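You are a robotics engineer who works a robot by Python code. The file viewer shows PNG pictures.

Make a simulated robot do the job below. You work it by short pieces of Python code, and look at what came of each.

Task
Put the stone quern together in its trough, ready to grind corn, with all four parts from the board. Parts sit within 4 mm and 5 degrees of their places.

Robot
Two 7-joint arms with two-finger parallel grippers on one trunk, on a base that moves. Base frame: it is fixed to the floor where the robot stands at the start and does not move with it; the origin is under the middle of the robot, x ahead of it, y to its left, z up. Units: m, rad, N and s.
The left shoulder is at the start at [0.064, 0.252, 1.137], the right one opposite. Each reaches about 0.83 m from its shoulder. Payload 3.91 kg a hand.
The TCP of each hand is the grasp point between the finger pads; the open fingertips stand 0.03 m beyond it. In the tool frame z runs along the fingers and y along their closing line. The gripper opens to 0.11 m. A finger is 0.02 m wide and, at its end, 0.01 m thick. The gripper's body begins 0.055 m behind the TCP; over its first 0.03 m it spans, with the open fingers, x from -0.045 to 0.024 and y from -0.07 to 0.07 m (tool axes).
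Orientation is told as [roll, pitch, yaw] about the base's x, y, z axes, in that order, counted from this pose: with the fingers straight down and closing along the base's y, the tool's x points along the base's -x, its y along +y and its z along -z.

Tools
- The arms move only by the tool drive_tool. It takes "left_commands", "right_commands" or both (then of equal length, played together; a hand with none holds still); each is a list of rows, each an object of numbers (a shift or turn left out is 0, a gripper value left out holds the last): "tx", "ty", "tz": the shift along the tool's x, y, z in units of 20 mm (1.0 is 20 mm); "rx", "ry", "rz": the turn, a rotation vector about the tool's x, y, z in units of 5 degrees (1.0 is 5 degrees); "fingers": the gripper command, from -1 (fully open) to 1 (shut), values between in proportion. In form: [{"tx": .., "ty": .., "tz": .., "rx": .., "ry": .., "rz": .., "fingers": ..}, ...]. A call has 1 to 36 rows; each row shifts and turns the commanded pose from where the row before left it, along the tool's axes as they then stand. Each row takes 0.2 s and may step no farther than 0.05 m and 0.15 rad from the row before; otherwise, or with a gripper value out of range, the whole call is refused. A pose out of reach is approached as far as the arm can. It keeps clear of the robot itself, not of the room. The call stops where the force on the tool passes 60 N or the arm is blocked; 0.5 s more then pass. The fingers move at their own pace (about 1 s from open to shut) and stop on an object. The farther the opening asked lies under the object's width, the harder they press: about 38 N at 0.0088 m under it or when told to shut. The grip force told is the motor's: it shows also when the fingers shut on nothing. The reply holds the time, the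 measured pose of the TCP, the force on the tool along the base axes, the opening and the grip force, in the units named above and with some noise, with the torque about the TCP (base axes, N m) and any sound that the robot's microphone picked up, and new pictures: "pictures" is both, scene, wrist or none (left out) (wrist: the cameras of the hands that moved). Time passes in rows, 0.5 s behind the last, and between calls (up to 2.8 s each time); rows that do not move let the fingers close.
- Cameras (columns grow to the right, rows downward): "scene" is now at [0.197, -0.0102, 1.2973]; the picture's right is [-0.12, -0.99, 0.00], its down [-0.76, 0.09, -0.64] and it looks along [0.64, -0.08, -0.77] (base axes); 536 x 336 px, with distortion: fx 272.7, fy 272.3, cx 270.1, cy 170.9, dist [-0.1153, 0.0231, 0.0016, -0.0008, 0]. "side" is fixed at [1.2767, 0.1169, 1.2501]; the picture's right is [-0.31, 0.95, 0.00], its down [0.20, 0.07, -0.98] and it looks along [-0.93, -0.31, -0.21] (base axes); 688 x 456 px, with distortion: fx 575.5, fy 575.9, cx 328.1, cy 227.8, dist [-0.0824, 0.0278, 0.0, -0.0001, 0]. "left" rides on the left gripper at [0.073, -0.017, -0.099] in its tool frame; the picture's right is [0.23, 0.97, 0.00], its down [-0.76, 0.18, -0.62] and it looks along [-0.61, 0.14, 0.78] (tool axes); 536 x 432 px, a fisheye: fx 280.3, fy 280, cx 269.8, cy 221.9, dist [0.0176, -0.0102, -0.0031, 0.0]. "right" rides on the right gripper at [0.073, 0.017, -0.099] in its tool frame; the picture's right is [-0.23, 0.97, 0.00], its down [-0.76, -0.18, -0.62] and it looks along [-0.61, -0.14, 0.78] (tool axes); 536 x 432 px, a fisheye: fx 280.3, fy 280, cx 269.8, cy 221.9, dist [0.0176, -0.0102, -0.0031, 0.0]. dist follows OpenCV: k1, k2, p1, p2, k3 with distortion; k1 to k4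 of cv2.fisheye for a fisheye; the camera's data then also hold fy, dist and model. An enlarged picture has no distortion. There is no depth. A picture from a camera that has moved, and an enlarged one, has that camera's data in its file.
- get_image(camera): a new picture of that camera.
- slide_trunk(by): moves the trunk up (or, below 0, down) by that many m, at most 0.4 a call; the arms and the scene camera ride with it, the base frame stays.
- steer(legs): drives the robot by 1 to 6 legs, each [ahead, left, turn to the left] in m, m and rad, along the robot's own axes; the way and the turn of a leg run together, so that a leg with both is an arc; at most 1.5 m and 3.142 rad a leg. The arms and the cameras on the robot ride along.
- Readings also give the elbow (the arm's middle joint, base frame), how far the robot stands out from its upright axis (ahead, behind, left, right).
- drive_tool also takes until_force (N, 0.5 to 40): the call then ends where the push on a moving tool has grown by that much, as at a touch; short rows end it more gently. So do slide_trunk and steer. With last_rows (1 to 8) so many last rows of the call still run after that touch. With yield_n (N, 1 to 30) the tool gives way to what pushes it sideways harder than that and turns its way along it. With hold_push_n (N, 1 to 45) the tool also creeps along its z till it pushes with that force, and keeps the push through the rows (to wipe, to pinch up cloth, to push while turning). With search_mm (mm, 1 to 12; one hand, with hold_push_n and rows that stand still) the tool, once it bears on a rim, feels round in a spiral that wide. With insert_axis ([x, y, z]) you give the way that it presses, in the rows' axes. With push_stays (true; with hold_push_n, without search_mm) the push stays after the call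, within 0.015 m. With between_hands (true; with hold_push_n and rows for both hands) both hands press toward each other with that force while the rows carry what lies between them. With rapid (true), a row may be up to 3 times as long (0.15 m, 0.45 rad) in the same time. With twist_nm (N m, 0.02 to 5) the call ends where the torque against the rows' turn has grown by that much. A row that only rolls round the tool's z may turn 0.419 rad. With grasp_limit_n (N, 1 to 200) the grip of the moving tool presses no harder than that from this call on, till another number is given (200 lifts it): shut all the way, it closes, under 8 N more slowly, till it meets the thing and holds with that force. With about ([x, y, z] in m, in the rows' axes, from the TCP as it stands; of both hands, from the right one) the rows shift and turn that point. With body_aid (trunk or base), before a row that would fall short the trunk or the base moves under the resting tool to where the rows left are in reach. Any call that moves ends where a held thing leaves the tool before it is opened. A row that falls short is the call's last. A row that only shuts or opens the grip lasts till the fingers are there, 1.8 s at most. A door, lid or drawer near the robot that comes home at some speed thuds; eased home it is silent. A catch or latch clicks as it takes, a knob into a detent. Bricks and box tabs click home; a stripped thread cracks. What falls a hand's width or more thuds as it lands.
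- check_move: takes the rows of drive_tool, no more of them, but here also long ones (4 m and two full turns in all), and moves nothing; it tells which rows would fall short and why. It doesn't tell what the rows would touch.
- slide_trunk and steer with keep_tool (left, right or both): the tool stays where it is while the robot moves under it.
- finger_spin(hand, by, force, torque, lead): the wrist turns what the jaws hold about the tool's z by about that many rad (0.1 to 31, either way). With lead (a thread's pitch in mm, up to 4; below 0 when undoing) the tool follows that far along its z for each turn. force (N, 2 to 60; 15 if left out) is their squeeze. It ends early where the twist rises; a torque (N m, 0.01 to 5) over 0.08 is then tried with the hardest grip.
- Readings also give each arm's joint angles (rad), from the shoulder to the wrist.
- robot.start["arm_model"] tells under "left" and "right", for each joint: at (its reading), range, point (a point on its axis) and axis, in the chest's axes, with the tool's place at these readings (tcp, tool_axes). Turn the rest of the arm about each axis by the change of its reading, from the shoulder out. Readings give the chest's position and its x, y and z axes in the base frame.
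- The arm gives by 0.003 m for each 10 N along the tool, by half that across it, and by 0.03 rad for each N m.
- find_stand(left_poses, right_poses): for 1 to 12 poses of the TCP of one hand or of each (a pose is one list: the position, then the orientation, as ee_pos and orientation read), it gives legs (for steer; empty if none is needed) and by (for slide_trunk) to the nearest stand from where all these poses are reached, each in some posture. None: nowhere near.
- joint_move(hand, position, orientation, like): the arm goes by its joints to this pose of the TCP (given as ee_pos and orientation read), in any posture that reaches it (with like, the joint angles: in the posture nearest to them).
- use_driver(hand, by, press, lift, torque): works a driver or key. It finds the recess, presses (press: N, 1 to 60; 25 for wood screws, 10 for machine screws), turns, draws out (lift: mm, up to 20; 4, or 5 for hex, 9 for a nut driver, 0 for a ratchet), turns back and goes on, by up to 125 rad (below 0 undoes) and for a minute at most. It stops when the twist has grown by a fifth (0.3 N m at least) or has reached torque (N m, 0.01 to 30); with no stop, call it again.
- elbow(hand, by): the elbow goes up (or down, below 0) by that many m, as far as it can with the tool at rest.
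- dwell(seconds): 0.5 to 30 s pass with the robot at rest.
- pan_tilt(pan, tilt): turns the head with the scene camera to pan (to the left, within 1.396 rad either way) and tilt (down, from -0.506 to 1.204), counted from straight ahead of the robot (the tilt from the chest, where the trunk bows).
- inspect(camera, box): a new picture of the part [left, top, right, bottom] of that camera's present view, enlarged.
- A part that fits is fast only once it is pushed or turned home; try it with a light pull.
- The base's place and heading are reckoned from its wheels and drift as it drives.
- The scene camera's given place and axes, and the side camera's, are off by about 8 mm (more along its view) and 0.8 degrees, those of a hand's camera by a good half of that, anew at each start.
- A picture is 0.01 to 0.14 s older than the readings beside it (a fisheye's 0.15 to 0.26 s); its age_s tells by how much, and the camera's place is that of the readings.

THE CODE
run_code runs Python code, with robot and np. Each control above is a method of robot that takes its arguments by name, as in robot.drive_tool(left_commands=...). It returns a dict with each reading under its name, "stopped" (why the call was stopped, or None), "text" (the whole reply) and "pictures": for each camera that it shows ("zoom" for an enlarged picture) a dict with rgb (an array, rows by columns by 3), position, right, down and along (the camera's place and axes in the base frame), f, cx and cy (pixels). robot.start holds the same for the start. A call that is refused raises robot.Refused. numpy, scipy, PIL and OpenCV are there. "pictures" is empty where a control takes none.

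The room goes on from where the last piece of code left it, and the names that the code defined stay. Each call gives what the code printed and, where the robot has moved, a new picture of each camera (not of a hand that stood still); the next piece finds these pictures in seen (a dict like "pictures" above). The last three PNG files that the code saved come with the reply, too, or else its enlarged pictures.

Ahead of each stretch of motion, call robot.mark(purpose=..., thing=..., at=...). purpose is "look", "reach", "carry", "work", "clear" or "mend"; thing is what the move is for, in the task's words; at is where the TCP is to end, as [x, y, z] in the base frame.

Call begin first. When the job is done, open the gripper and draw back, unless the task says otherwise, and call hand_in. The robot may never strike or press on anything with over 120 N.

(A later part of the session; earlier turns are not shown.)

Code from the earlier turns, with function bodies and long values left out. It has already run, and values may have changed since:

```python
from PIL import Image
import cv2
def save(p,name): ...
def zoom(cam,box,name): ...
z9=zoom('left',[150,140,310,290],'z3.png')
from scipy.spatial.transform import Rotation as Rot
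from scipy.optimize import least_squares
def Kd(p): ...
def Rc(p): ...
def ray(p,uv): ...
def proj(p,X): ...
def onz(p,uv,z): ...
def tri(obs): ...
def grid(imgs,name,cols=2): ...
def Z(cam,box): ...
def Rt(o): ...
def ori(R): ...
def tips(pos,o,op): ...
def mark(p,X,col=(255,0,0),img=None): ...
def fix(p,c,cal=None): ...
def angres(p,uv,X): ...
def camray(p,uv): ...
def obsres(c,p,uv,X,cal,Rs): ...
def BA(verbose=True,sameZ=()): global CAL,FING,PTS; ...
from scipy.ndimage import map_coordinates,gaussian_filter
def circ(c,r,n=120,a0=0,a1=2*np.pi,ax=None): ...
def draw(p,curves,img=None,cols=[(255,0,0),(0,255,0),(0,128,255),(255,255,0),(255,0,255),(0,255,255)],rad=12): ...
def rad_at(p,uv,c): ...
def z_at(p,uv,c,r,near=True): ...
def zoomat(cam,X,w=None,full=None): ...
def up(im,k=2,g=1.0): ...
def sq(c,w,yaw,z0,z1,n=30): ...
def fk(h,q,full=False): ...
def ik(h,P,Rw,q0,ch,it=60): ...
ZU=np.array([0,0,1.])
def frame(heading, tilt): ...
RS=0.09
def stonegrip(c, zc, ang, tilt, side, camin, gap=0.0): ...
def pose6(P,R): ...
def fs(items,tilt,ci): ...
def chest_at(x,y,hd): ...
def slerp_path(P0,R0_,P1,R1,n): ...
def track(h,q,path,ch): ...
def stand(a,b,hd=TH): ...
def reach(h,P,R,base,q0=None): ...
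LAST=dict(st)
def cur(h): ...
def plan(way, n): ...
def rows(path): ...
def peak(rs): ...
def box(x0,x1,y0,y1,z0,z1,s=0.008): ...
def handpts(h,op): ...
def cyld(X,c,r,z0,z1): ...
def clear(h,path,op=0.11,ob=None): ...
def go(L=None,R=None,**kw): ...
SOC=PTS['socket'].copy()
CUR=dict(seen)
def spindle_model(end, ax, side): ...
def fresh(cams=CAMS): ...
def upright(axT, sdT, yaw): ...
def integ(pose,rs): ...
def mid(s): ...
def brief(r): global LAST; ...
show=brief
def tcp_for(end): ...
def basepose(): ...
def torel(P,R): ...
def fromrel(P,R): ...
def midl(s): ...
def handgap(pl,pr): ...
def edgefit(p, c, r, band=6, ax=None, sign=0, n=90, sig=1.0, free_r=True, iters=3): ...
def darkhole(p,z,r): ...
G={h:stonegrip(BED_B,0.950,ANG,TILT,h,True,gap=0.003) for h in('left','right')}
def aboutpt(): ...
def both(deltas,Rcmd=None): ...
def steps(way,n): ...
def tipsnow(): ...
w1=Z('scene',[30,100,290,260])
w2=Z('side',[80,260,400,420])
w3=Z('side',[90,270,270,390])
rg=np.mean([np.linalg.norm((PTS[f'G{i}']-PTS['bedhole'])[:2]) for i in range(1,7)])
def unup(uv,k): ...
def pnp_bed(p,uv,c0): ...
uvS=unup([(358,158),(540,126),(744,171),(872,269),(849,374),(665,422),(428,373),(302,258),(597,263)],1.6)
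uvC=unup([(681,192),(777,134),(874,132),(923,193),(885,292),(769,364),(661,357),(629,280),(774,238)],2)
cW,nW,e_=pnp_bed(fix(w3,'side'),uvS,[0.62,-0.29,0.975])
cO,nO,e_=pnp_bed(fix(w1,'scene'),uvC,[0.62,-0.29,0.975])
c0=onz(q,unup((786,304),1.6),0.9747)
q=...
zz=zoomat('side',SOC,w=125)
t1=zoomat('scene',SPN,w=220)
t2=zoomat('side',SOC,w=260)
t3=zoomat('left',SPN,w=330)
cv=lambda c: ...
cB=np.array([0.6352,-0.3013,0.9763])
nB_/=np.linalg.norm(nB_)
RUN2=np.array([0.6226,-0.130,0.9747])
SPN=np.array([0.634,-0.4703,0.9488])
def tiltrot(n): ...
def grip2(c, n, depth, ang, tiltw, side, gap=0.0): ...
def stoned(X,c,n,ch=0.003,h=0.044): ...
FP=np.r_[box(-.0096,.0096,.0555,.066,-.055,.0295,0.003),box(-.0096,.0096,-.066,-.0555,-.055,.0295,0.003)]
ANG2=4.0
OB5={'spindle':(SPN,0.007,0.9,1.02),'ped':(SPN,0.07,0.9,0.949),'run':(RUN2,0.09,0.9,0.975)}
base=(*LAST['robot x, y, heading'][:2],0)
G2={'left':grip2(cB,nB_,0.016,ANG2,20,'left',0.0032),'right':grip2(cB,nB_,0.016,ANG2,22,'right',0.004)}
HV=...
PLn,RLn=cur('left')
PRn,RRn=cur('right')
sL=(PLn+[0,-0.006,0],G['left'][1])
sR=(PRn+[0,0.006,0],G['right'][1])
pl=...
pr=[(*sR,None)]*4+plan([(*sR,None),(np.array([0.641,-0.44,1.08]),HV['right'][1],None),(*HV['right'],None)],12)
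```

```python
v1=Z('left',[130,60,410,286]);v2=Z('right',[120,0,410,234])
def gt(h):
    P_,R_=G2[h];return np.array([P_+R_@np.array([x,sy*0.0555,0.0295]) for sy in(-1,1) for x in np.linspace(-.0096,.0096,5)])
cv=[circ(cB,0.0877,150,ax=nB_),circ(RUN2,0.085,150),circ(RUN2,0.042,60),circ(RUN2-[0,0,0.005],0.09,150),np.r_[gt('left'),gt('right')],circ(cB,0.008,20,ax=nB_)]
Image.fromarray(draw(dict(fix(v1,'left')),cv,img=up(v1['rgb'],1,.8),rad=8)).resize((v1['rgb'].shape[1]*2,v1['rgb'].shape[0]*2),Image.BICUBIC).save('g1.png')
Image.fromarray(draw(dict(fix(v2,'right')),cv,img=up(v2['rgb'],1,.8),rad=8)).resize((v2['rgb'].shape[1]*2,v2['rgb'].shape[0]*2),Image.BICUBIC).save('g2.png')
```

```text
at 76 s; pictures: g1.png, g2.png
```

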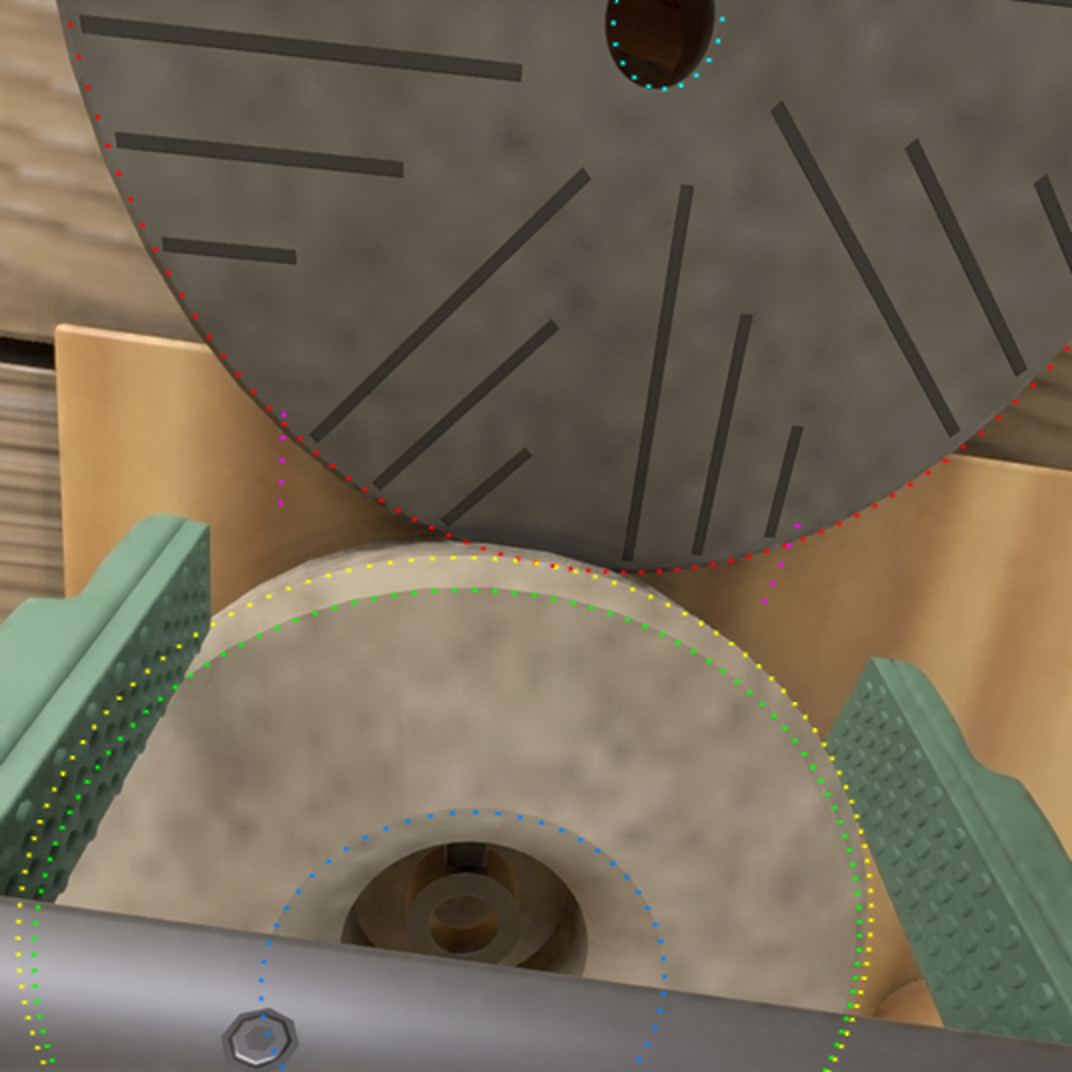

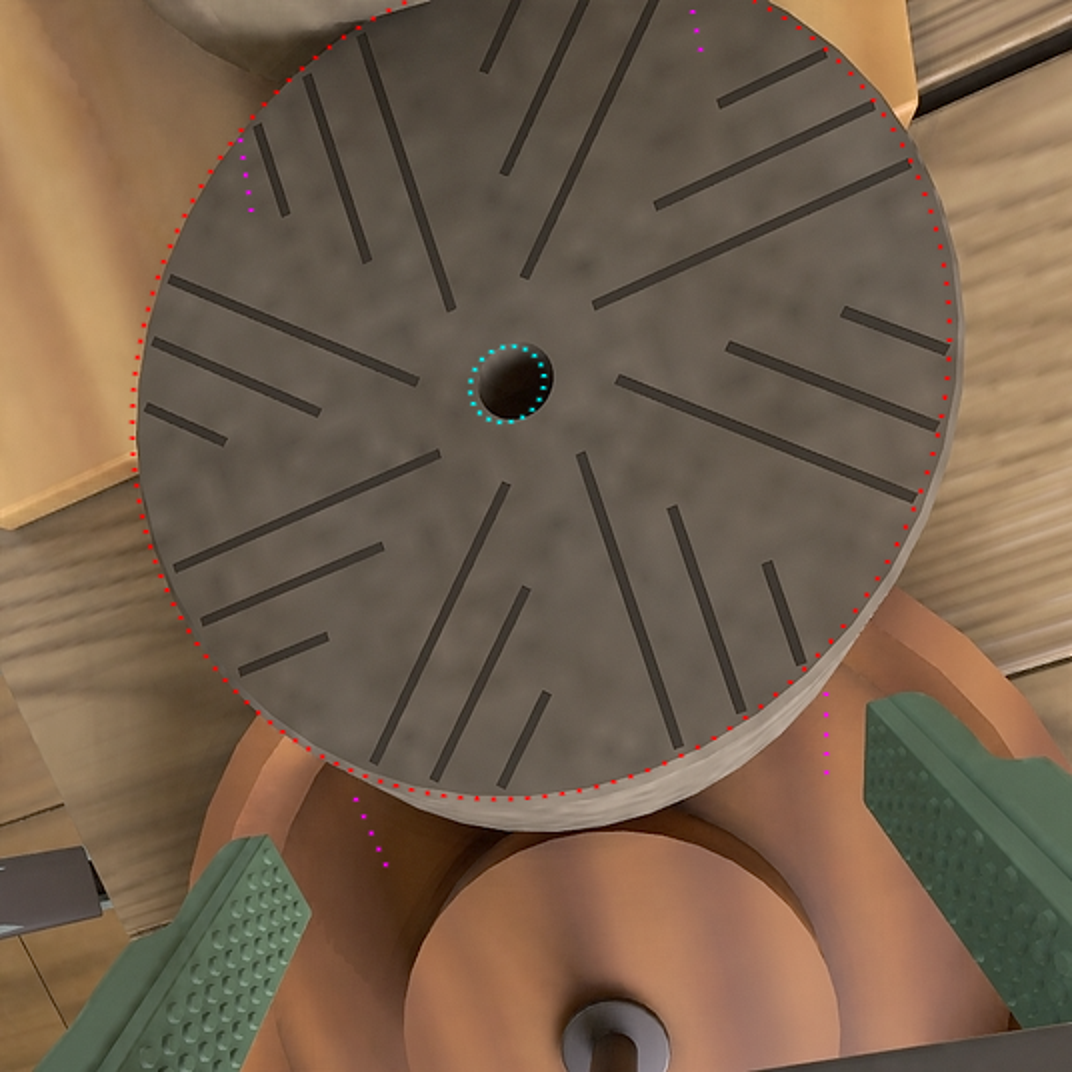

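```python
cB=cB+[0.0013,0.0003,0]
G2={'left':grip2(cB,nB_,0.016,ANG2,20,'left',0.003),'right':grip2(cB,nB_,0.016,ANG2,22,'right',0.003)}
PLn,RLn=cur('left');PRn,RRn=cur('right')
pl=plan([(PLn,RLn,None),(G2['left'][0]-G2['left'][1][:,2]*0.04,G2['left'][1],None),(*G2['left'],None)],11)
pr=plan([(PRn,RRn,None),(G2['right'][0]+[0,-0.004,0.015],G2['right'][1],None),(*G2['right'],None)],11)
r=go(rows(pl),rows(pr),until_force=8);fresh()
for h in G2: print(h,G2[h][0],ori(G2[h][1]))
for h in G2:
    P_,R_=cur(h);X=P_+FP@R_.T;print(h,stoned(X,cB,nB_),stoned(X,RUN2,ZU,0.005))
```

```text
t: 78.6
left_ee_pos: [0.6304, -0.2145, 0.9633]
left_orientation: [0.036, 0.346, 1.647]
left_wrist_force: [0.1, -0.4, -0.1]
left_moment: [-0.04, -0.01, 0.01]
left_opening: 0.1099
left_grasp_force: 0.2
left_joint angles: [1.866, 0.674, -1.356, 1.77, -1.499, 1.405, -0.426]
right_ee_pos: [0.6438, -0.3951, 1.007]
right_orientation: [-0.045, 0.38, -1.52]
right_wrist_force: [-0.8, 0.2, 1.4]
right_moment: [-0.02, 0.03, 0.0]
right_opening: 0.1101
right_grasp_force: 0.1
right_joint angles: [2.033, 0.513, -1.461, 1.609, 1.81, -1.377, 2.599]
robot x, y, heading: [0.121, -0.3339, -0.002]
chest position: [0.1675, -0.3322, 1.1522]
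left [ 0.6306 -0.2161  0.9639] [0.0336 0.349  1.6474]
right [ 0.6436 -0.396   1.0063] [-0.0341  0.3836 -1.5185]
left 0.0037553846423959425 0.00016450375550816404
right 0.0016267311553536251 0.16174074361189358
at 79 s; pictures: scene, right, left, side
```

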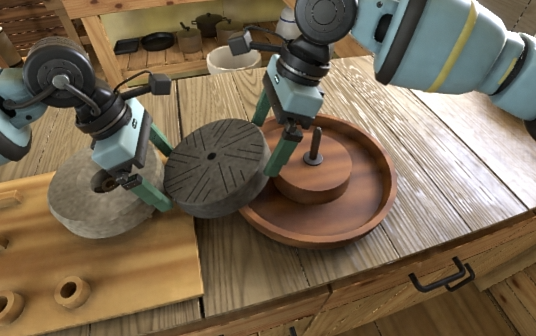

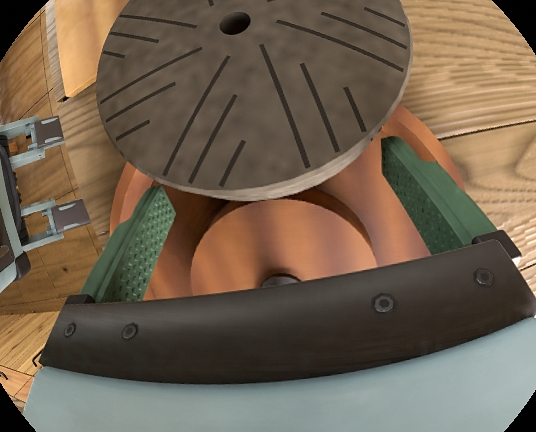

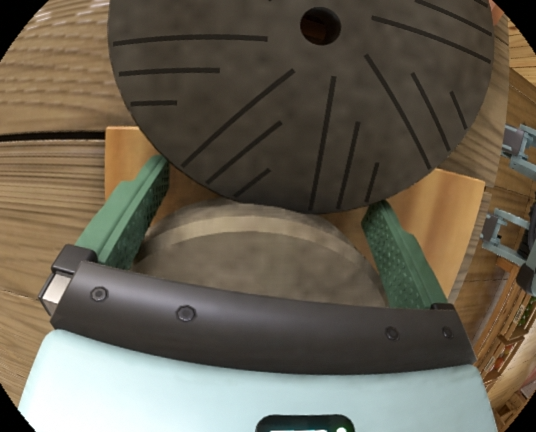

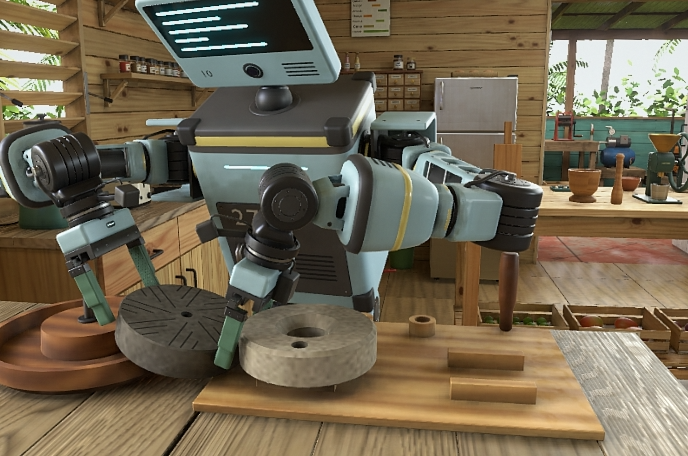

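```python
PUSH=44
RC={h:cur(h)[1] for h in G2}
r=go([{}]*9,[{}]*9,between_hands=True,hold_push_n=PUSH,about=aboutpt());fresh()
T0=tipsnow();print(T0)
for h in T0: print(h,(T0[h]-cB)@tiltrot(nB_))
```

```text
t: 80.6
left_ee_pos: [0.6306, -0.2214, 0.9664]
left_orientation: [0.037, 0.298, 1.641]
left_wrist_force: [-10.0, 40.1, -4.7]
left_mean force: [-7.36, 30.27, -3.24]
left_moment: [0.96, 0.02, -0.45]
left_opening: 0.11
left_grasp_force: 0.2
left_joint angles: [1.887, 0.632, -1.368, 1.747, -1.51, 1.449, -0.407]
right_ee_pos: [0.6462, -0.3903, 1.0072]
right_orientation: [-0.038, 0.343, -1.522]
right_wrist_force: [1.2, -40.8, 10.3]
right_mean force: [0.45, -31.41, 8.18]
right_moment: [-0.81, 0.1, 0.23]
right_opening: 0.1102
right_grasp_force: 0.1
right_joint angles: [2.044, 0.48, -1.468, 1.585, 1.789, -1.403, 2.615]
robot x, y, heading: [0.121, -0.3339, -0.002]
chest position: [0.1657, -0.3324, 1.1516]
{'left': array([[ 0.6861, -0.236 ,  0.9391],
       [ 0.5754, -0.2426,  0.943 ]]), 'right': array([[ 0.5888, -0.3748,  0.9847],
       [ 0.6995, -0.368 ,  0.9807]])}
left [[ 0.0499  0.073  -0.0159]
 [-0.0608  0.0657 -0.0154]]
right [[-0.0477 -0.073  -0.0142]
 [ 0.0631 -0.0654 -0.0148]]
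at 81 s; pictures: scene, right, left, side
```

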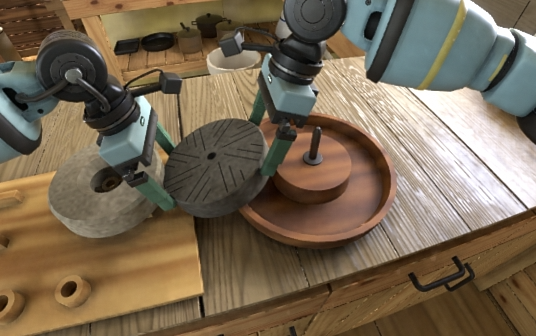

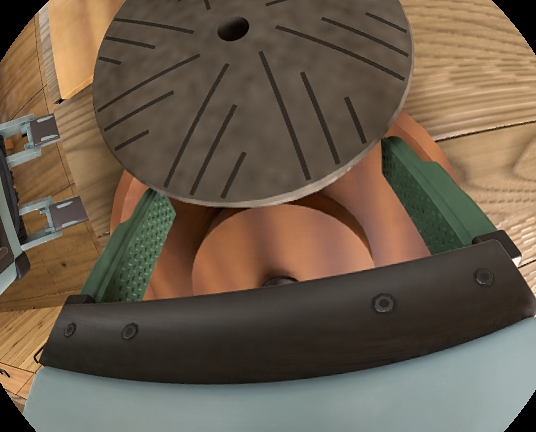

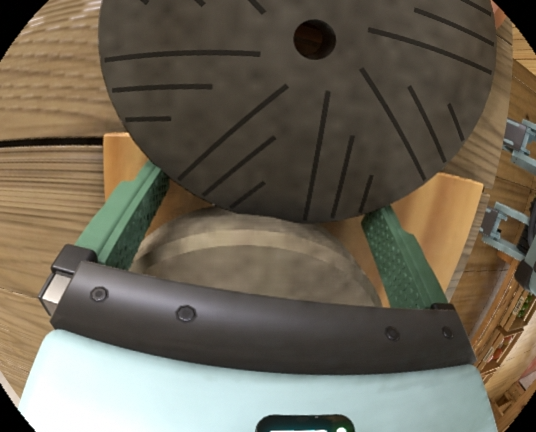

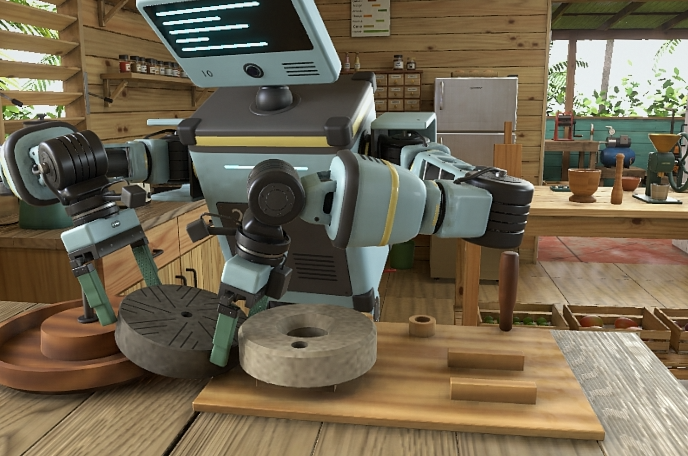

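```python
TIP=np.array([0.0096,0,0.0295])
def ease(n):
    t=np.linspace(0,1,n+1);return 0.35*t+0.65*(1-np.cos(np.pi*t))/2
def carry_rows(Qrv,shift,n,Rgoal=None):
    # rigid move of the contact points; hands keep their lean. Rows are for the shared 'about' point.
    T=tipsnow();m={h:T[h].mean(0) for h in T};c0=(m['left']+m['right'])/2
    ab=aboutpt();PRn,RRn=cur('right');Aw=PRn+RRn@np.array(ab);out={}
    for h in m:
        a=RC[h].T@(Aw-m[h]);rv=np.zeros(3) if Rgoal is None else Rot.from_matrix(Rgoal[h]@RC[h].T).as_rotvec();pp=[]
        for s in ease(n):
            R=Rot.from_rotvec(rv*s).as_matrix()@RC[h]
            pp.append((c0+np.array(shift)*s+Rot.from_rotvec(np.array(Qrv)*s).apply(m[h]-c0)+R@a,R,None))
        out[h]=rows(pp)
    return out['left'],out['right'],ab
Rlev={'left':stonegrip(np.zeros(3),0,ANG2,20,'left',True)[1],'right':stonegrip(np.zeros(3),0,ANG2,22,'right',True)[1]}
L_,R_,ab=carry_rows(Rot.from_matrix(tiltrot(nB_).T).as_rotvec(),[0,-0.005,0.042],20,Rlev)
print(peak(L_),peak(R_))
robot.mark(purpose='carry',thing='bed stone',at=(SPN+[0,0,0.05]).tolist())
r=go(L_+[{}]*3,R_+[{}]*3,between_hands=True,hold_push_n=PUSH,about=ab);RC=dict(Rlev);fresh()
print(tipsnow())
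```

```text
(np.float64(0.0043), np.float64(0.002)) (np.float64(0.0016), np.float64(0.003))
t: 85.4
left_ee_pos: [0.634, -0.2245, 1.026]
left_orientation: [0.017, 0.284, 1.644]
left_wrist_force: [-4.3, 43.5, -9.7]
left_mean force: [-5.2, 43.54, -9.85]
left_moment: [1.31, 0.17, -0.53]
left_opening: 0.1102
left_grasp_force: 0.4
left_joint angles: [1.984, 0.609, -1.314, 1.742, -1.452, 1.543, -0.358]
right_ee_pos: [0.6494, -0.3978, 1.0121]
right_orientation: [-0.01, 0.314, -1.511]
right_wrist_force: [5.5, -43.8, -17.5]
right_mean force: [5.13, -43.74, -17.38]
right_moment: [-1.4, -0.15, 0.35]
right_opening: 0.1102
right_grasp_force: 0.5
right_joint angles: [2.061, 0.496, -1.466, 1.613, 1.766, -1.421, 2.623]
robot x, y, heading: [0.121, -0.3339, -0.002]
chest position: [0.1694, -0.3327, 1.1514]
{'left': array([[ 0.6901, -0.2382,  0.9995],
       [ 0.5794, -0.2458,  1.0013]]), 'right': array([[ 0.5926, -0.3831,  0.9875],
       [ 0.7034, -0.3761,  0.9865]])}
at 85 s; pictures: scene, right, left, side
```

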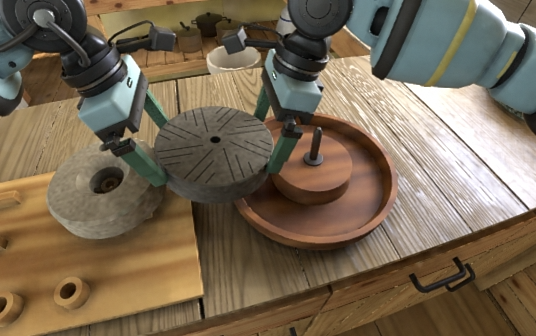

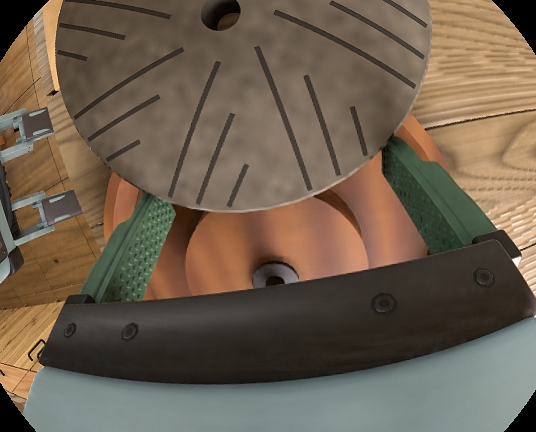

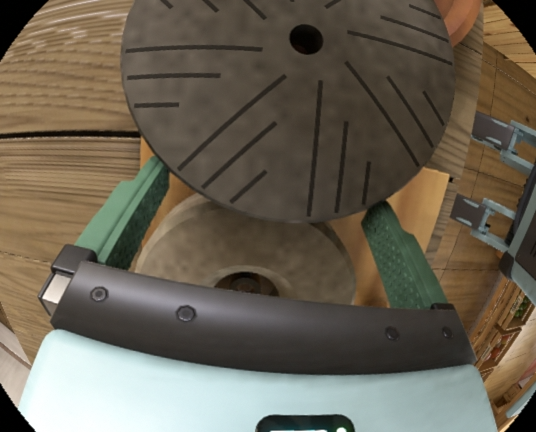

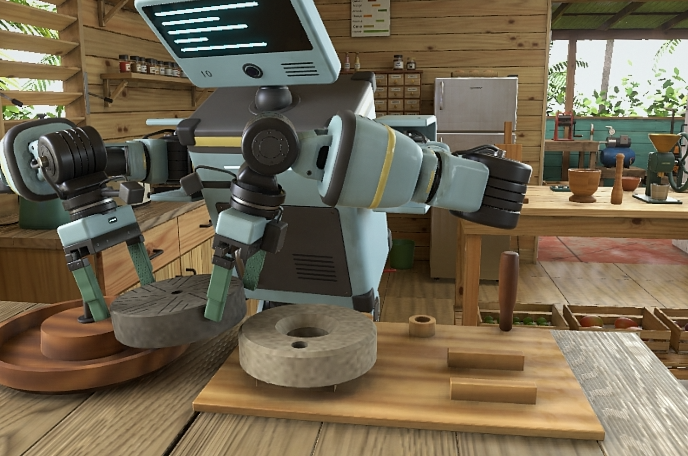

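```python
gx,gy=np.meshgrid(np.arange(-0.085,0.0851,0.0005),np.arange(-0.085,0.0851,0.0005))
GL=np.c_[gx.ravel(),gy.ravel(),0*gx.ravel()];GM=(np.hypot(gx,gy)<0.080)&(np.hypot(gx,gy)>0.012)
def warp(p,c,R):
    u=proj(p,c+GL@R.T);g=p['rgb'].astype(float).mean(2);H,W=g.shape
    ok=((u[:,0]>1)&(u[:,0]<W-2)&(u[:,1]>1)&(u[:,1]<H-2)).reshape(gx.shape)
    return map_coordinates(g,[u[:,1],u[:,0]],order=1,mode='nearest').reshape(gx.shape),ok
TPL,_=warp(fix(z9,'left'),PTS['bedhole'],np.eye(3))
def hpf(a,s):
    a=np.log(a+5);a=gaussian_filter(a,s)-gaussian_filter(a,s*3+3);return a
def fitbed(pics,c0,n0,yaw0=None):
    def RR(x): return (Rot.from_rotvec([x[3],x[4],0])*Rot.from_euler('z',x[5])).as_matrix()
    rv=Rot.from_matrix(tiltrot(n0) if n0[2]<0.999999 else np.eye(3)).as_rotvec();x=np.r_[c0,rv[:2],0.]
    def resid(x,s):
        T=hpf(TPL,s);T=T/T[GM].std();o=[]
        for p,m in zip(pics,masks):
            a,_=warp(p,x[:3],RR(x));a=hpf(a,s);o.append(np.clip(a/np.std(a[m])-T,-3,3)[m][::3])
        return np.concatenate(o)
    masks=[GM&(cv2.erode(warp(p,x[:3],RR(x))[1].astype(np.uint8),np.ones((25,25)))>0) for p in pics]
    if yaw0 is None:
        ys=np.arange(0,np.pi/4,0.03);x[5]=ys[np.argmin([np.sum(resid(np.r_[x[:5],y],4)**2) for y in ys])]
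    else: x[5]=yaw0
    for s in(4,2,1):
        f=least_squares(lambda d:resid(x+d*[.001,.001,.001,.01,.01,.01],s),np.zeros(6),jac=lambda d:np.stack([(resid(x+(d+0.15*e)*[.001,.001,.001,.01,.01,.01],s)-resid(x+(d-0.15*e)*[.001,.001,.001,.01,.01,.01],s))/0.3 for e in np.eye(6)],1),max_nfev=6)
        x=x+f.x*[.001,.001,.001,.01,.01,.01]
    return x[:3],RR(x)[:,2],x[5],float(np.mean(f.fun**2))
def handpose_stone(depth):
    T=tipsnow();X=np.r_[T['left'],T['right']];c=X.mean(0);n=np.linalg.svd(X-c)[2][2];n*=np.sign(n[2]);return c+n*depth,n
c0,n0=handpose_stone(0.015);print('by hands',c0,n0)
import time;t_=time.time()
zs=fix(zoomat('scene',c0,w=140),'scene');zl=fix(Z('left',[120,0,460,225]),'left');zr=fix(Z('right',[55,0,435,215]),'right')
fb=fitbed([zs],c0,n0);print('scene',fb,time.time()-t_)
fb2=fitbed([fix(CUR['left'],'left'),fix(CUR['right'],'right')],c0,n0,fb[2]);print('hands',fb2)
```

```text
by hands [ 0.6417 -0.3122  1.0086] [ 0.0191 -0.0948  0.9953]
scene (array([ 0.6397, -0.3117,  1.008 ]), array([ 0.0177, -0.1113,  0.9936]), np.float64(0.052053913288431654), 0.006914469847090149) 28.062666654586792
hands (array([ 0.6408, -0.3113,  1.0059]), array([ 0.0182, -0.1111,  0.9936]), np.float64(0.052715509388462235), 0.02054456702142048)
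at 85 s; pictures: 229_zoom.png, 230_zoom.png, 231_zoom.png
```

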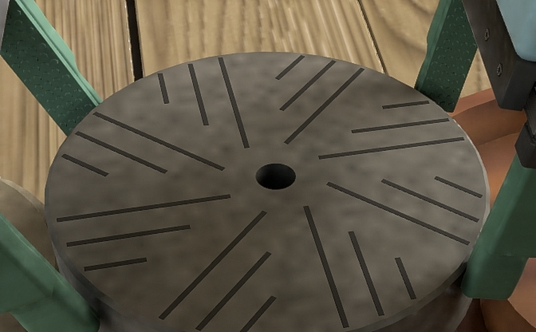

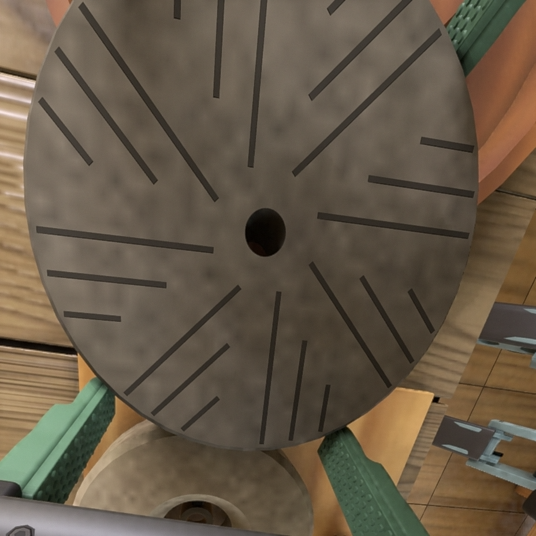

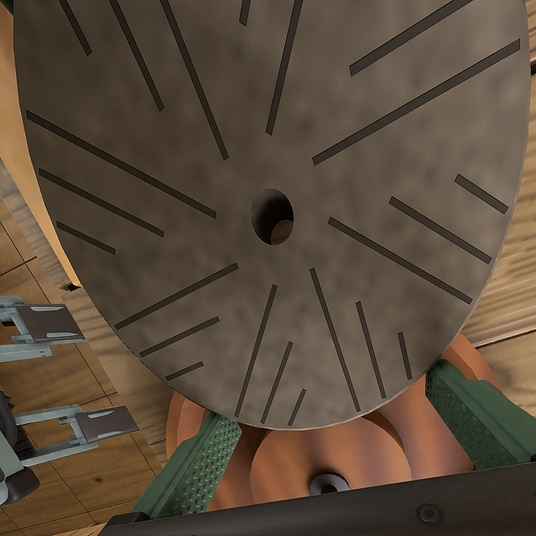

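```python
nn=fb2[1];Qc=Rot.from_matrix(tiltrot(nn).T).as_rotvec();print(Qc)
u4=Rot.from_euler('z',ANG2,degrees=True).apply([0,1.,0]);rollpart=u4*(Qc@u4)
Rg={h:Rot.from_rotvec(rollpart).as_matrix()@RC[h] for h in RC}
L_,R_,ab=carry_rows((Qc-rollpart)*0.65+rollpart,[0,0,0.072],16,Rg)
r=go(L_+[{}]*3,R_+[{}]*3,between_hands=True,hold_push_n=PUSH,about=ab);RC=Rg;fresh()
print(tipsnow(),handpose_stone(0.014))
```

```text
[-0.1114 -0.0183  0.    ]
t: 89.4
left_ee_pos: [0.6324, -0.2242, 1.0925]
left_orientation: [0.0, 0.282, 1.637]
left_wrist_force: [-5.9, 43.9, -14.1]
left_mean force: [-5.66, 43.93, -14.17]
left_moment: [1.36, 0.1, -0.58]
left_opening: 0.1102
left_grasp_force: 0.7
left_joint angles: [2.087, 0.579, -1.253, 1.693, -1.375, 1.648, -0.346]
right_ee_pos: [0.6452, -0.3991, 1.092]
right_orientation: [0.006, 0.316, -1.507]
right_wrist_force: [5.6, -42.9, -13.9]
right_mean force: [5.38, -43.8, -13.59]
right_moment: [-1.4, -0.08, 0.28]
right_opening: 0.1102
right_grasp_force: 1.1
right_joint angles: [2.171, 0.471, -1.381, 1.56, 1.848, -1.545, 2.641]
robot x, y, heading: [0.121, -0.3339, -0.002]
chest position: [0.1693, -0.3327, 1.1514]
{'left': array([[ 0.6889, -0.2379,  1.0668],
       [ 0.5782, -0.2453,  1.0668]]), 'right': array([[ 0.5888, -0.3843,  1.0666],
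       [ 0.6996, -0.3774,  1.0673]])} (array([ 0.6388, -0.3112,  1.0809]), array([-0.0029,  0.0006,  1.    ]))
at 89 s; pictures: scene, right, left, side
```

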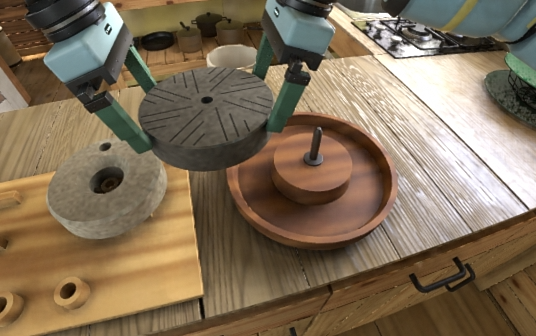

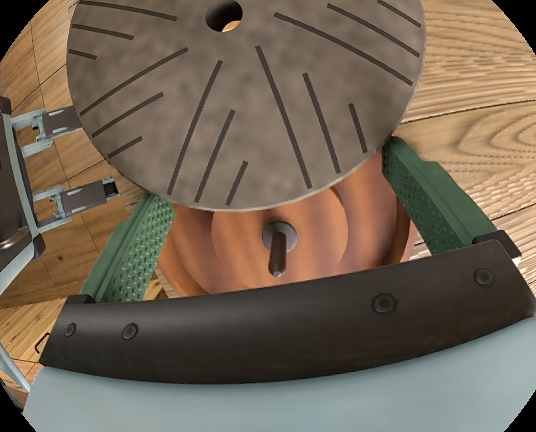

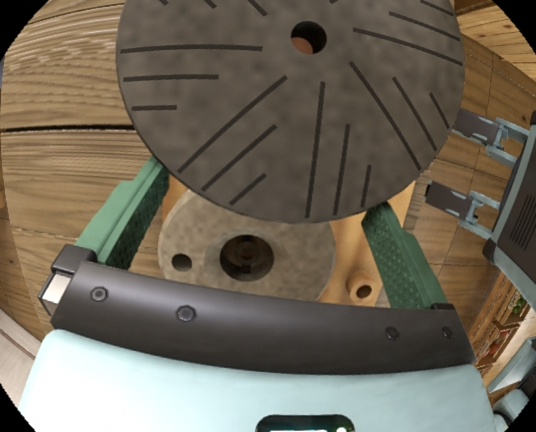

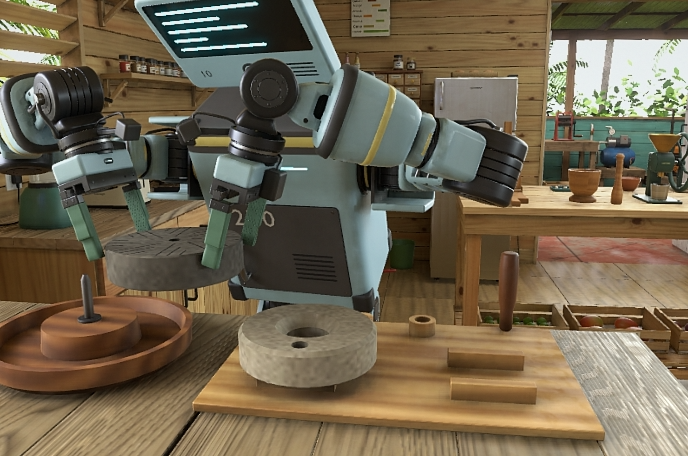

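```python
c0,n0=handpose_stone(0.014)
zs=fix(zoomat('scene',c0,w=140),'scene')
fb=fitbed([zs],c0,n0,fb[2]);print('scene',fb)
fb2=fitbed([fix(CUR['left'],'left'),fix(CUR['right'],'right')],c0,n0,fb[2]);print('hands',fb2)
pS=edgefit(fix(zoomat('scene',SPN,w=110),'scene'),SPN,0.068,band=8);print('ped scene',pS)
y1=zoomat('right',SPN+[0,0,0.03],w=150);pR=edgefit(fix(y1,'right'),SPN,0.068,band=10);print('ped right',pR)
y2=zoomat('scene',SPN+[0,0,0.035],w=90)
cv=lambda c:[circ(c+[0,0,0.0035],0.0165,30),circ(c+[0,0,0.07],0.003,10),circ(c,0.068)]
grid([draw(fix(y1,'right'),cv(pR[0]),rad=8),draw(fix(y2,'scene'),cv(pS[0]),rad=8)],'g1.png')
```

```text
scene (array([ 0.639 , -0.3099,  1.0808]), array([-0.005 , -0.0048,  1.    ]), np.float64(0.049785406065824524), 0.00583172825791896)
hands (array([ 0.6405, -0.3087,  1.0823]), array([-0.0038,  0.0044,  1.    ]), np.float64(0.04324314957949107), 0.042502060819806335)
ped scene (array([ 0.6338, -0.47  ,  0.9488]), np.float64(0.06787274530799951), 0.9770114942528736, 87)
ped right (array([ 0.6343, -0.4689,  0.9488]), np.float64(0.06802307296694995), 0.9, 50)
at 89 s; pictures: g1.png
```

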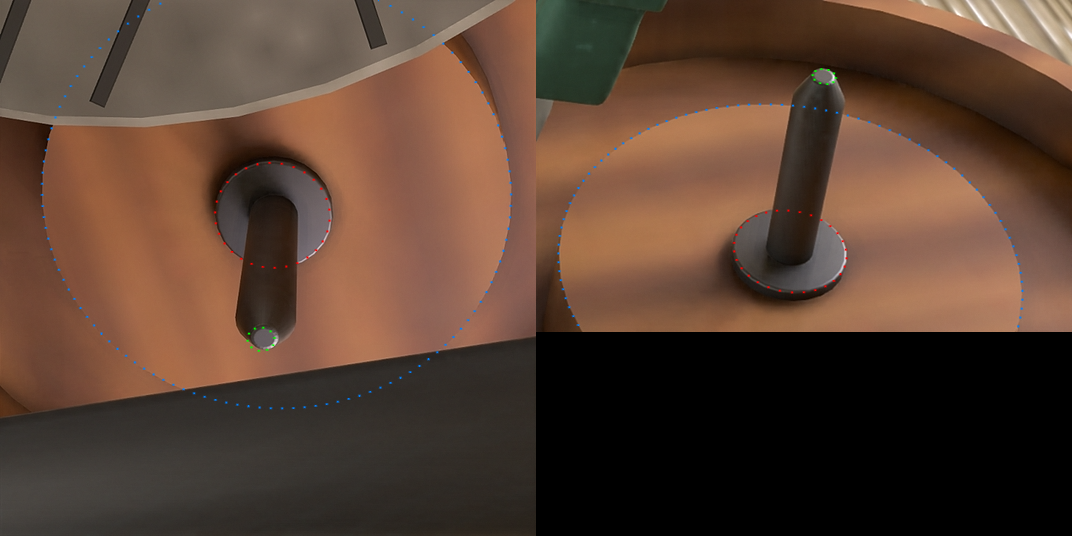

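```python
o,Rz,h=basepose();dl=Rz.T@np.array([-0.0055,-0.160,0])
r=show(robot.steer(legs=[[float(dl[0]),float(dl[1]),0.0]]))
r=show(robot.dwell(seconds=0.8));fresh()
print(tipsnow(),handpose_stone(0.014))
```

```text
t: 91.9
left_ee_pos: [0.6263, -0.3872, 1.0931]
left_orientation: [0.0, 0.282, 1.635]
left_wrist_force: [-6.6, 44.3, -13.9]
left_moment: [1.39, 0.1, -0.63]
left_opening: 0.1102
left_grasp_force: 0.7
left_joint angles: [2.089, 0.579, -1.253, 1.693, -1.375, 1.648, -0.346]
right_ee_pos: [0.6409, -0.5592, 1.0927]
right_orientation: [0.007, 0.315, -1.508]
right_wrist_force: [5.2, -44.3, -14.5]
right_moment: [-1.37, -0.08, 0.27]
right_opening: 0.1102
right_grasp_force: 0.3
right_joint angles: [2.171, 0.471, -1.381, 1.56, 1.848, -1.545, 2.641]
robot x, y, heading: [0.1146, -0.4959, -0.004]
chest position: [0.1634, -0.4956, 1.1526]
t: 92.7
left_ee_pos: [0.6263, -0.3869, 1.0931]
left_orientation: [0.0, 0.282, 1.635]
left_wrist_force: [-5.3, 43.9, -13.8]
left_mean force: [-5.55, 43.99, -14.06]
left_moment: [1.38, 0.08, -0.64]
left_opening: 0.1102
left_grasp_force: 0.5
left_joint angles: [2.087, 0.579, -1.253, 1.693, -1.375, 1.648, -0.346]
right_ee_pos: [0.6408, -0.559, 1.0928]
right_orientation: [0.007, 0.315, -1.508]
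right_wrist_force: [5.3, -43.7, -13.3]
right_mean force: [5.59, -43.84, -13.71]
right_moment: [-1.37, -0.11, 0.27]
right_opening: 0.1102
right_grasp_force: 0.3
right_joint angles: [2.171, 0.471, -1.381, 1.56, 1.848, -1.545, 2.641]
robot x, y, heading: [0.1146, -0.496, -0.004]
chest position: [0.1633, -0.4954, 1.1526]
{'left': array([[ 0.6828, -0.4007,  1.0674],
       [ 0.572 , -0.4079,  1.0674]]), 'right': array([[ 0.5845, -0.5441,  1.0674],
       [ 0.6953, -0.5374,  1.0681]])} (array([ 0.6336, -0.4725,  1.0816]), array([-0.0034,  0.0018,  1.    ]))
at 93 s; pictures: scene, right, left, side
```

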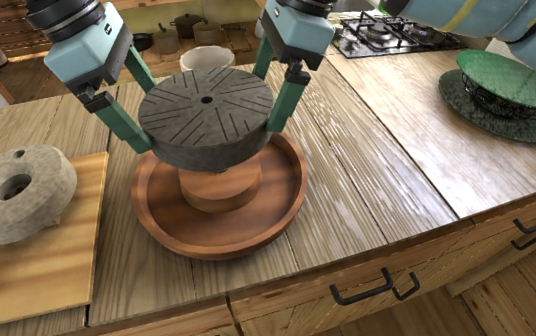

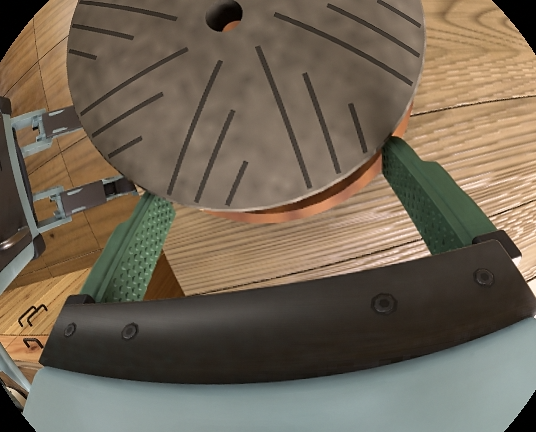

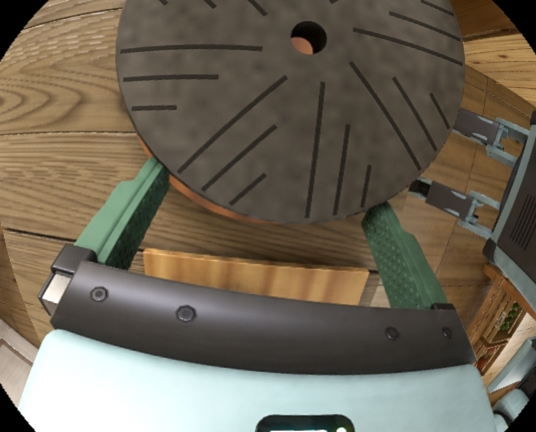

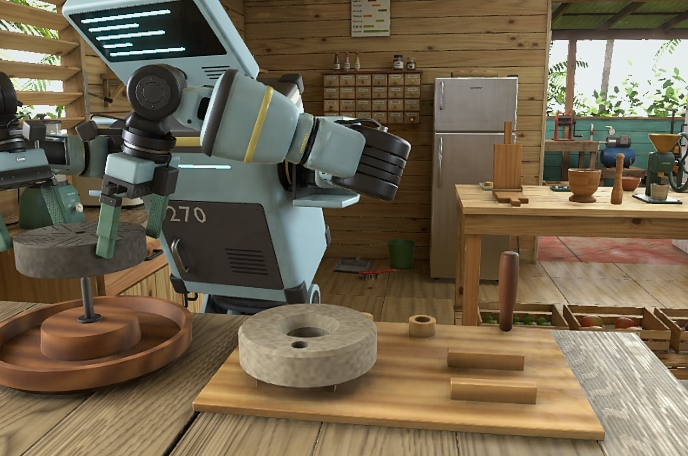

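```python
c0,n0=handpose_stone(0.014)
zs=fix(zoomat('scene',c0,w=140),'scene')
fb=fitbed([zs],c0,n0,fb[2]);print('scene stone',fb)
y2=fix(zoomat('scene',SPN,w=110),'scene')
pS=edgefit(y2,SPN,0.06787,band=10,free_r=False);print('ped scene',pS)
y3=fix(zoomat('side',SOC+[0,0,0.07],w=200),'side')
y4=fix(Z('side',[5,205,160,307]),'side')
fw=fitbed([y4],c0+[-0.003,0.004,0],n0,fb[2]);print('side stone',fw)
pW=edgefit(fix(zoomat('side',SOC,w=125),'side'),SOC,0.06787,band=6,free_r=False);print('ped side',pW)
cv=lambda c,s:[circ(c+[0,0,0.0035],0.0165,30),circ(c,0.068),circ(s,0.0877),circ(s,0.008,16),circ(s-[0,0,0.044],0.09)]
grid([draw(y2,cv(pS[0],fb[0]),rad=8),draw(y3,cv(pW[0],fw[0]),rad=8),draw(y4,cv(pW[0],fw[0]),rad=8)],'g1.png')
v=(pW[0]-np.array(y3['position']))[:2];v/=np.linalg.norm(v);lat=np.array([v[1],-v[0]])
print('scene: ped-stone',(pS[0]-fb[0])[:2],'across the side view',(pS[0]-fb[0])[:2]@lat,' side says',(pW[0]-fw[0])[:2]@lat,(pW[0]-fw[0])[:2],lat)
```

```text
scene stone (array([ 0.6336, -0.4723,  1.0809]), array([-0.0053, -0.003 ,  1.    ]), np.float64(0.04877025675434668), 0.006226059835946826)
ped scene (array([ 0.6339, -0.4725,  0.9488]), 0.06787, 0.8823529411764706, 51)
side stone (array([ 0.6271, -0.4691,  1.0805]), array([-0.0056,  0.0006,  1.    ]), np.float64(0.058024859567911966), 0.3409580505148507)
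ped side (array([ 0.6312, -0.4661,  0.9492]), 0.06787, 0.9156626506024096, 83)
scene: ped-stone [ 0.0003 -0.0002] across the side view -0.0003911928641361425  side says -0.0005118769510282031 [0.0041 0.003 ] [-0.6708  0.7417]
at 93 s; pictures: g1.png
```

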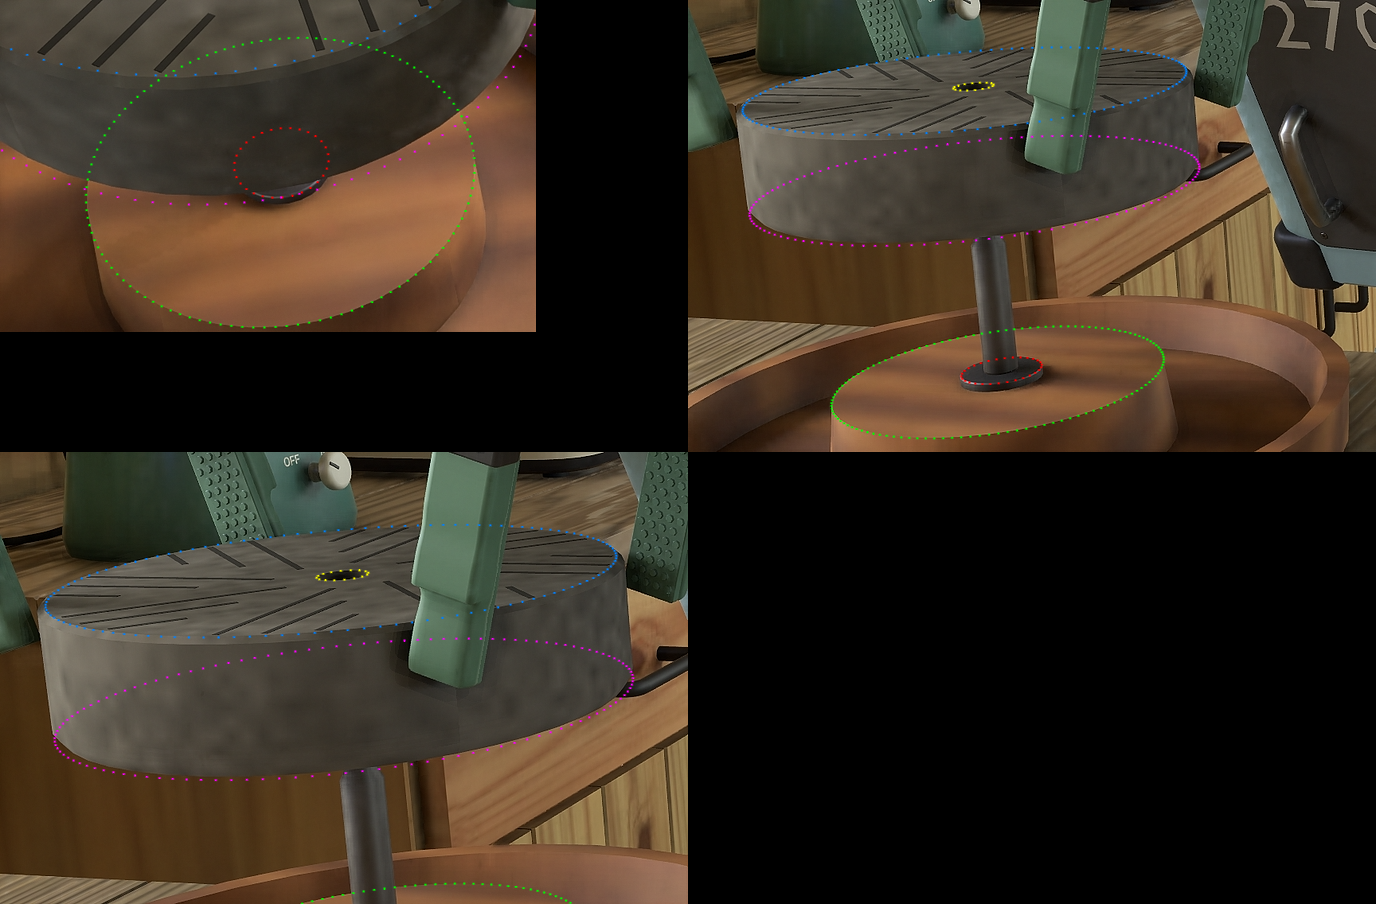

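```python
L_,R_,ab=carry_rows([0,0,0],[0.0003,0,-0.035],11)
r=go(L_+[{}]*2,R_+[{}]*2,between_hands=True,hold_push_n=PUSH,about=ab)
print(handpose_stone(0.014))
fz=LAST['left_mean force'][2]+LAST['right_mean force'][2];print('load',fz)
```

```text
t: 95.6
left_ee_pos: [0.6264, -0.3865, 1.0551]
left_orientation: [-0.001, 0.285, 1.638]
left_wrist_force: [-5.9, 43.5, -8.2]
left_mean force: [-4.96, 43.73, -9.21]
left_moment: [1.41, 0.1, -0.56]
left_opening: 0.1102
left_grasp_force: 0.7
left_joint angles: [2.025, 0.6, -1.278, 1.733, -1.428, 1.59, -0.347]
right_ee_pos: [0.6415, -0.56, 1.0576]
right_orientation: [0.008, 0.316, -1.505]
right_wrist_force: [5.1, -44.3, -6.9]
right_mean force: [4.87, -43.48, -7.06]
right_moment: [-1.37, -0.08, 0.36]
right_opening: 0.1102
right_grasp_force: 0.9
right_joint angles: [2.112, 0.485, -1.403, 1.595, 1.799, -1.494, 2.635]
robot x, y, heading: [0.1146, -0.496, -0.004]
chest position: [0.1633, -0.4954, 1.1526]
(array([ 0.634 , -0.4725,  1.045 ]), array([-0.0057,  0.0216,  0.9997]))
load -16.27
at 96 s; pictures: scene, right, left, side
```

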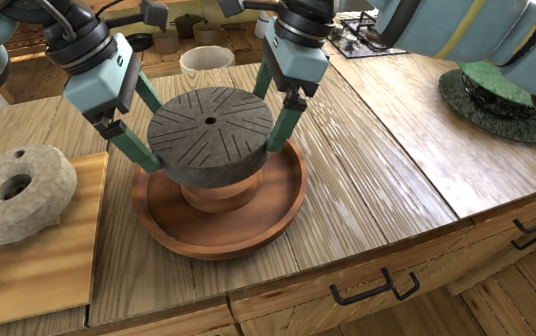

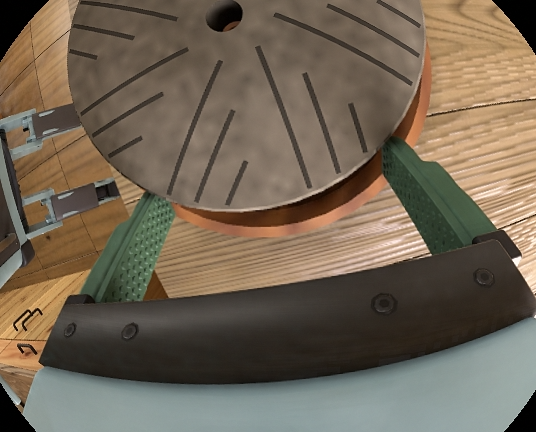

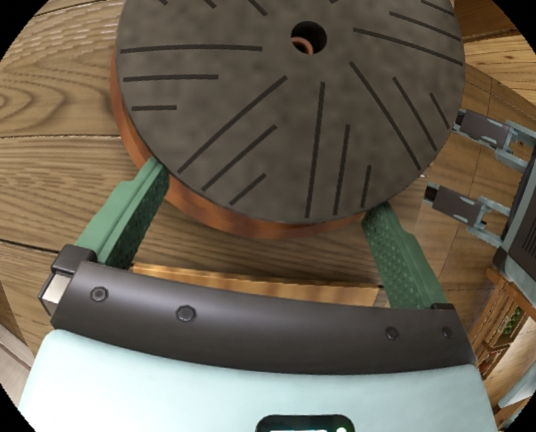

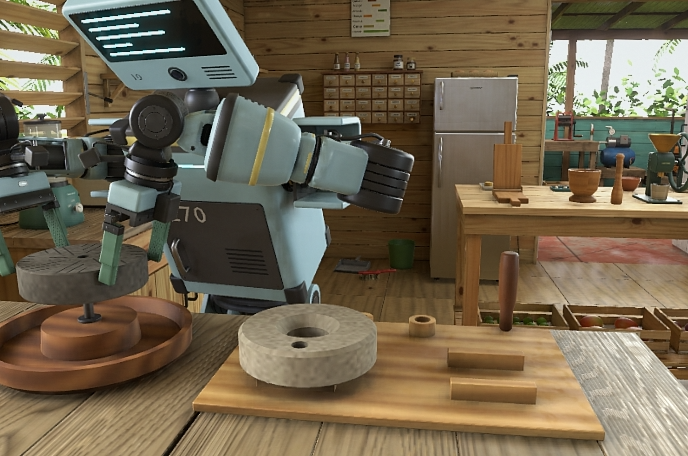

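```python
fresh();c0,n0=handpose_stone(0.014)
y1=zoomat('left',c0,w=70);y2=zoomat('right',c0,w=70);y3=Z('side',[5,225,165,345])
grid([up(y1['rgb'],1,.5),up(y2['rgb'],1,.5)],'g1.png')
fb=fitbed([fix(zoomat('scene',c0,w=140),'scene')],c0,n0,fb[2]);print('scene stone',fb)
Image.fromarray(up(y3['rgb'],1.5,.7)).save('g2.png')
print(edgefit(fix(zoomat('side',SOC,w=125),'side'),SOC,0.06787,band=6,free_r=False))
```

```text
scene stone (array([ 0.634 , -0.4722,  1.0452]), array([-0.0051,  0.0022,  1.    ]), np.float64(0.05137932740707973), 0.006063782824138732)
(array([ 0.6313, -0.4661,  0.9492]), 0.06787, 0.9302325581395349, 86)
at 96 s; pictures: g1.png, g2.png
```

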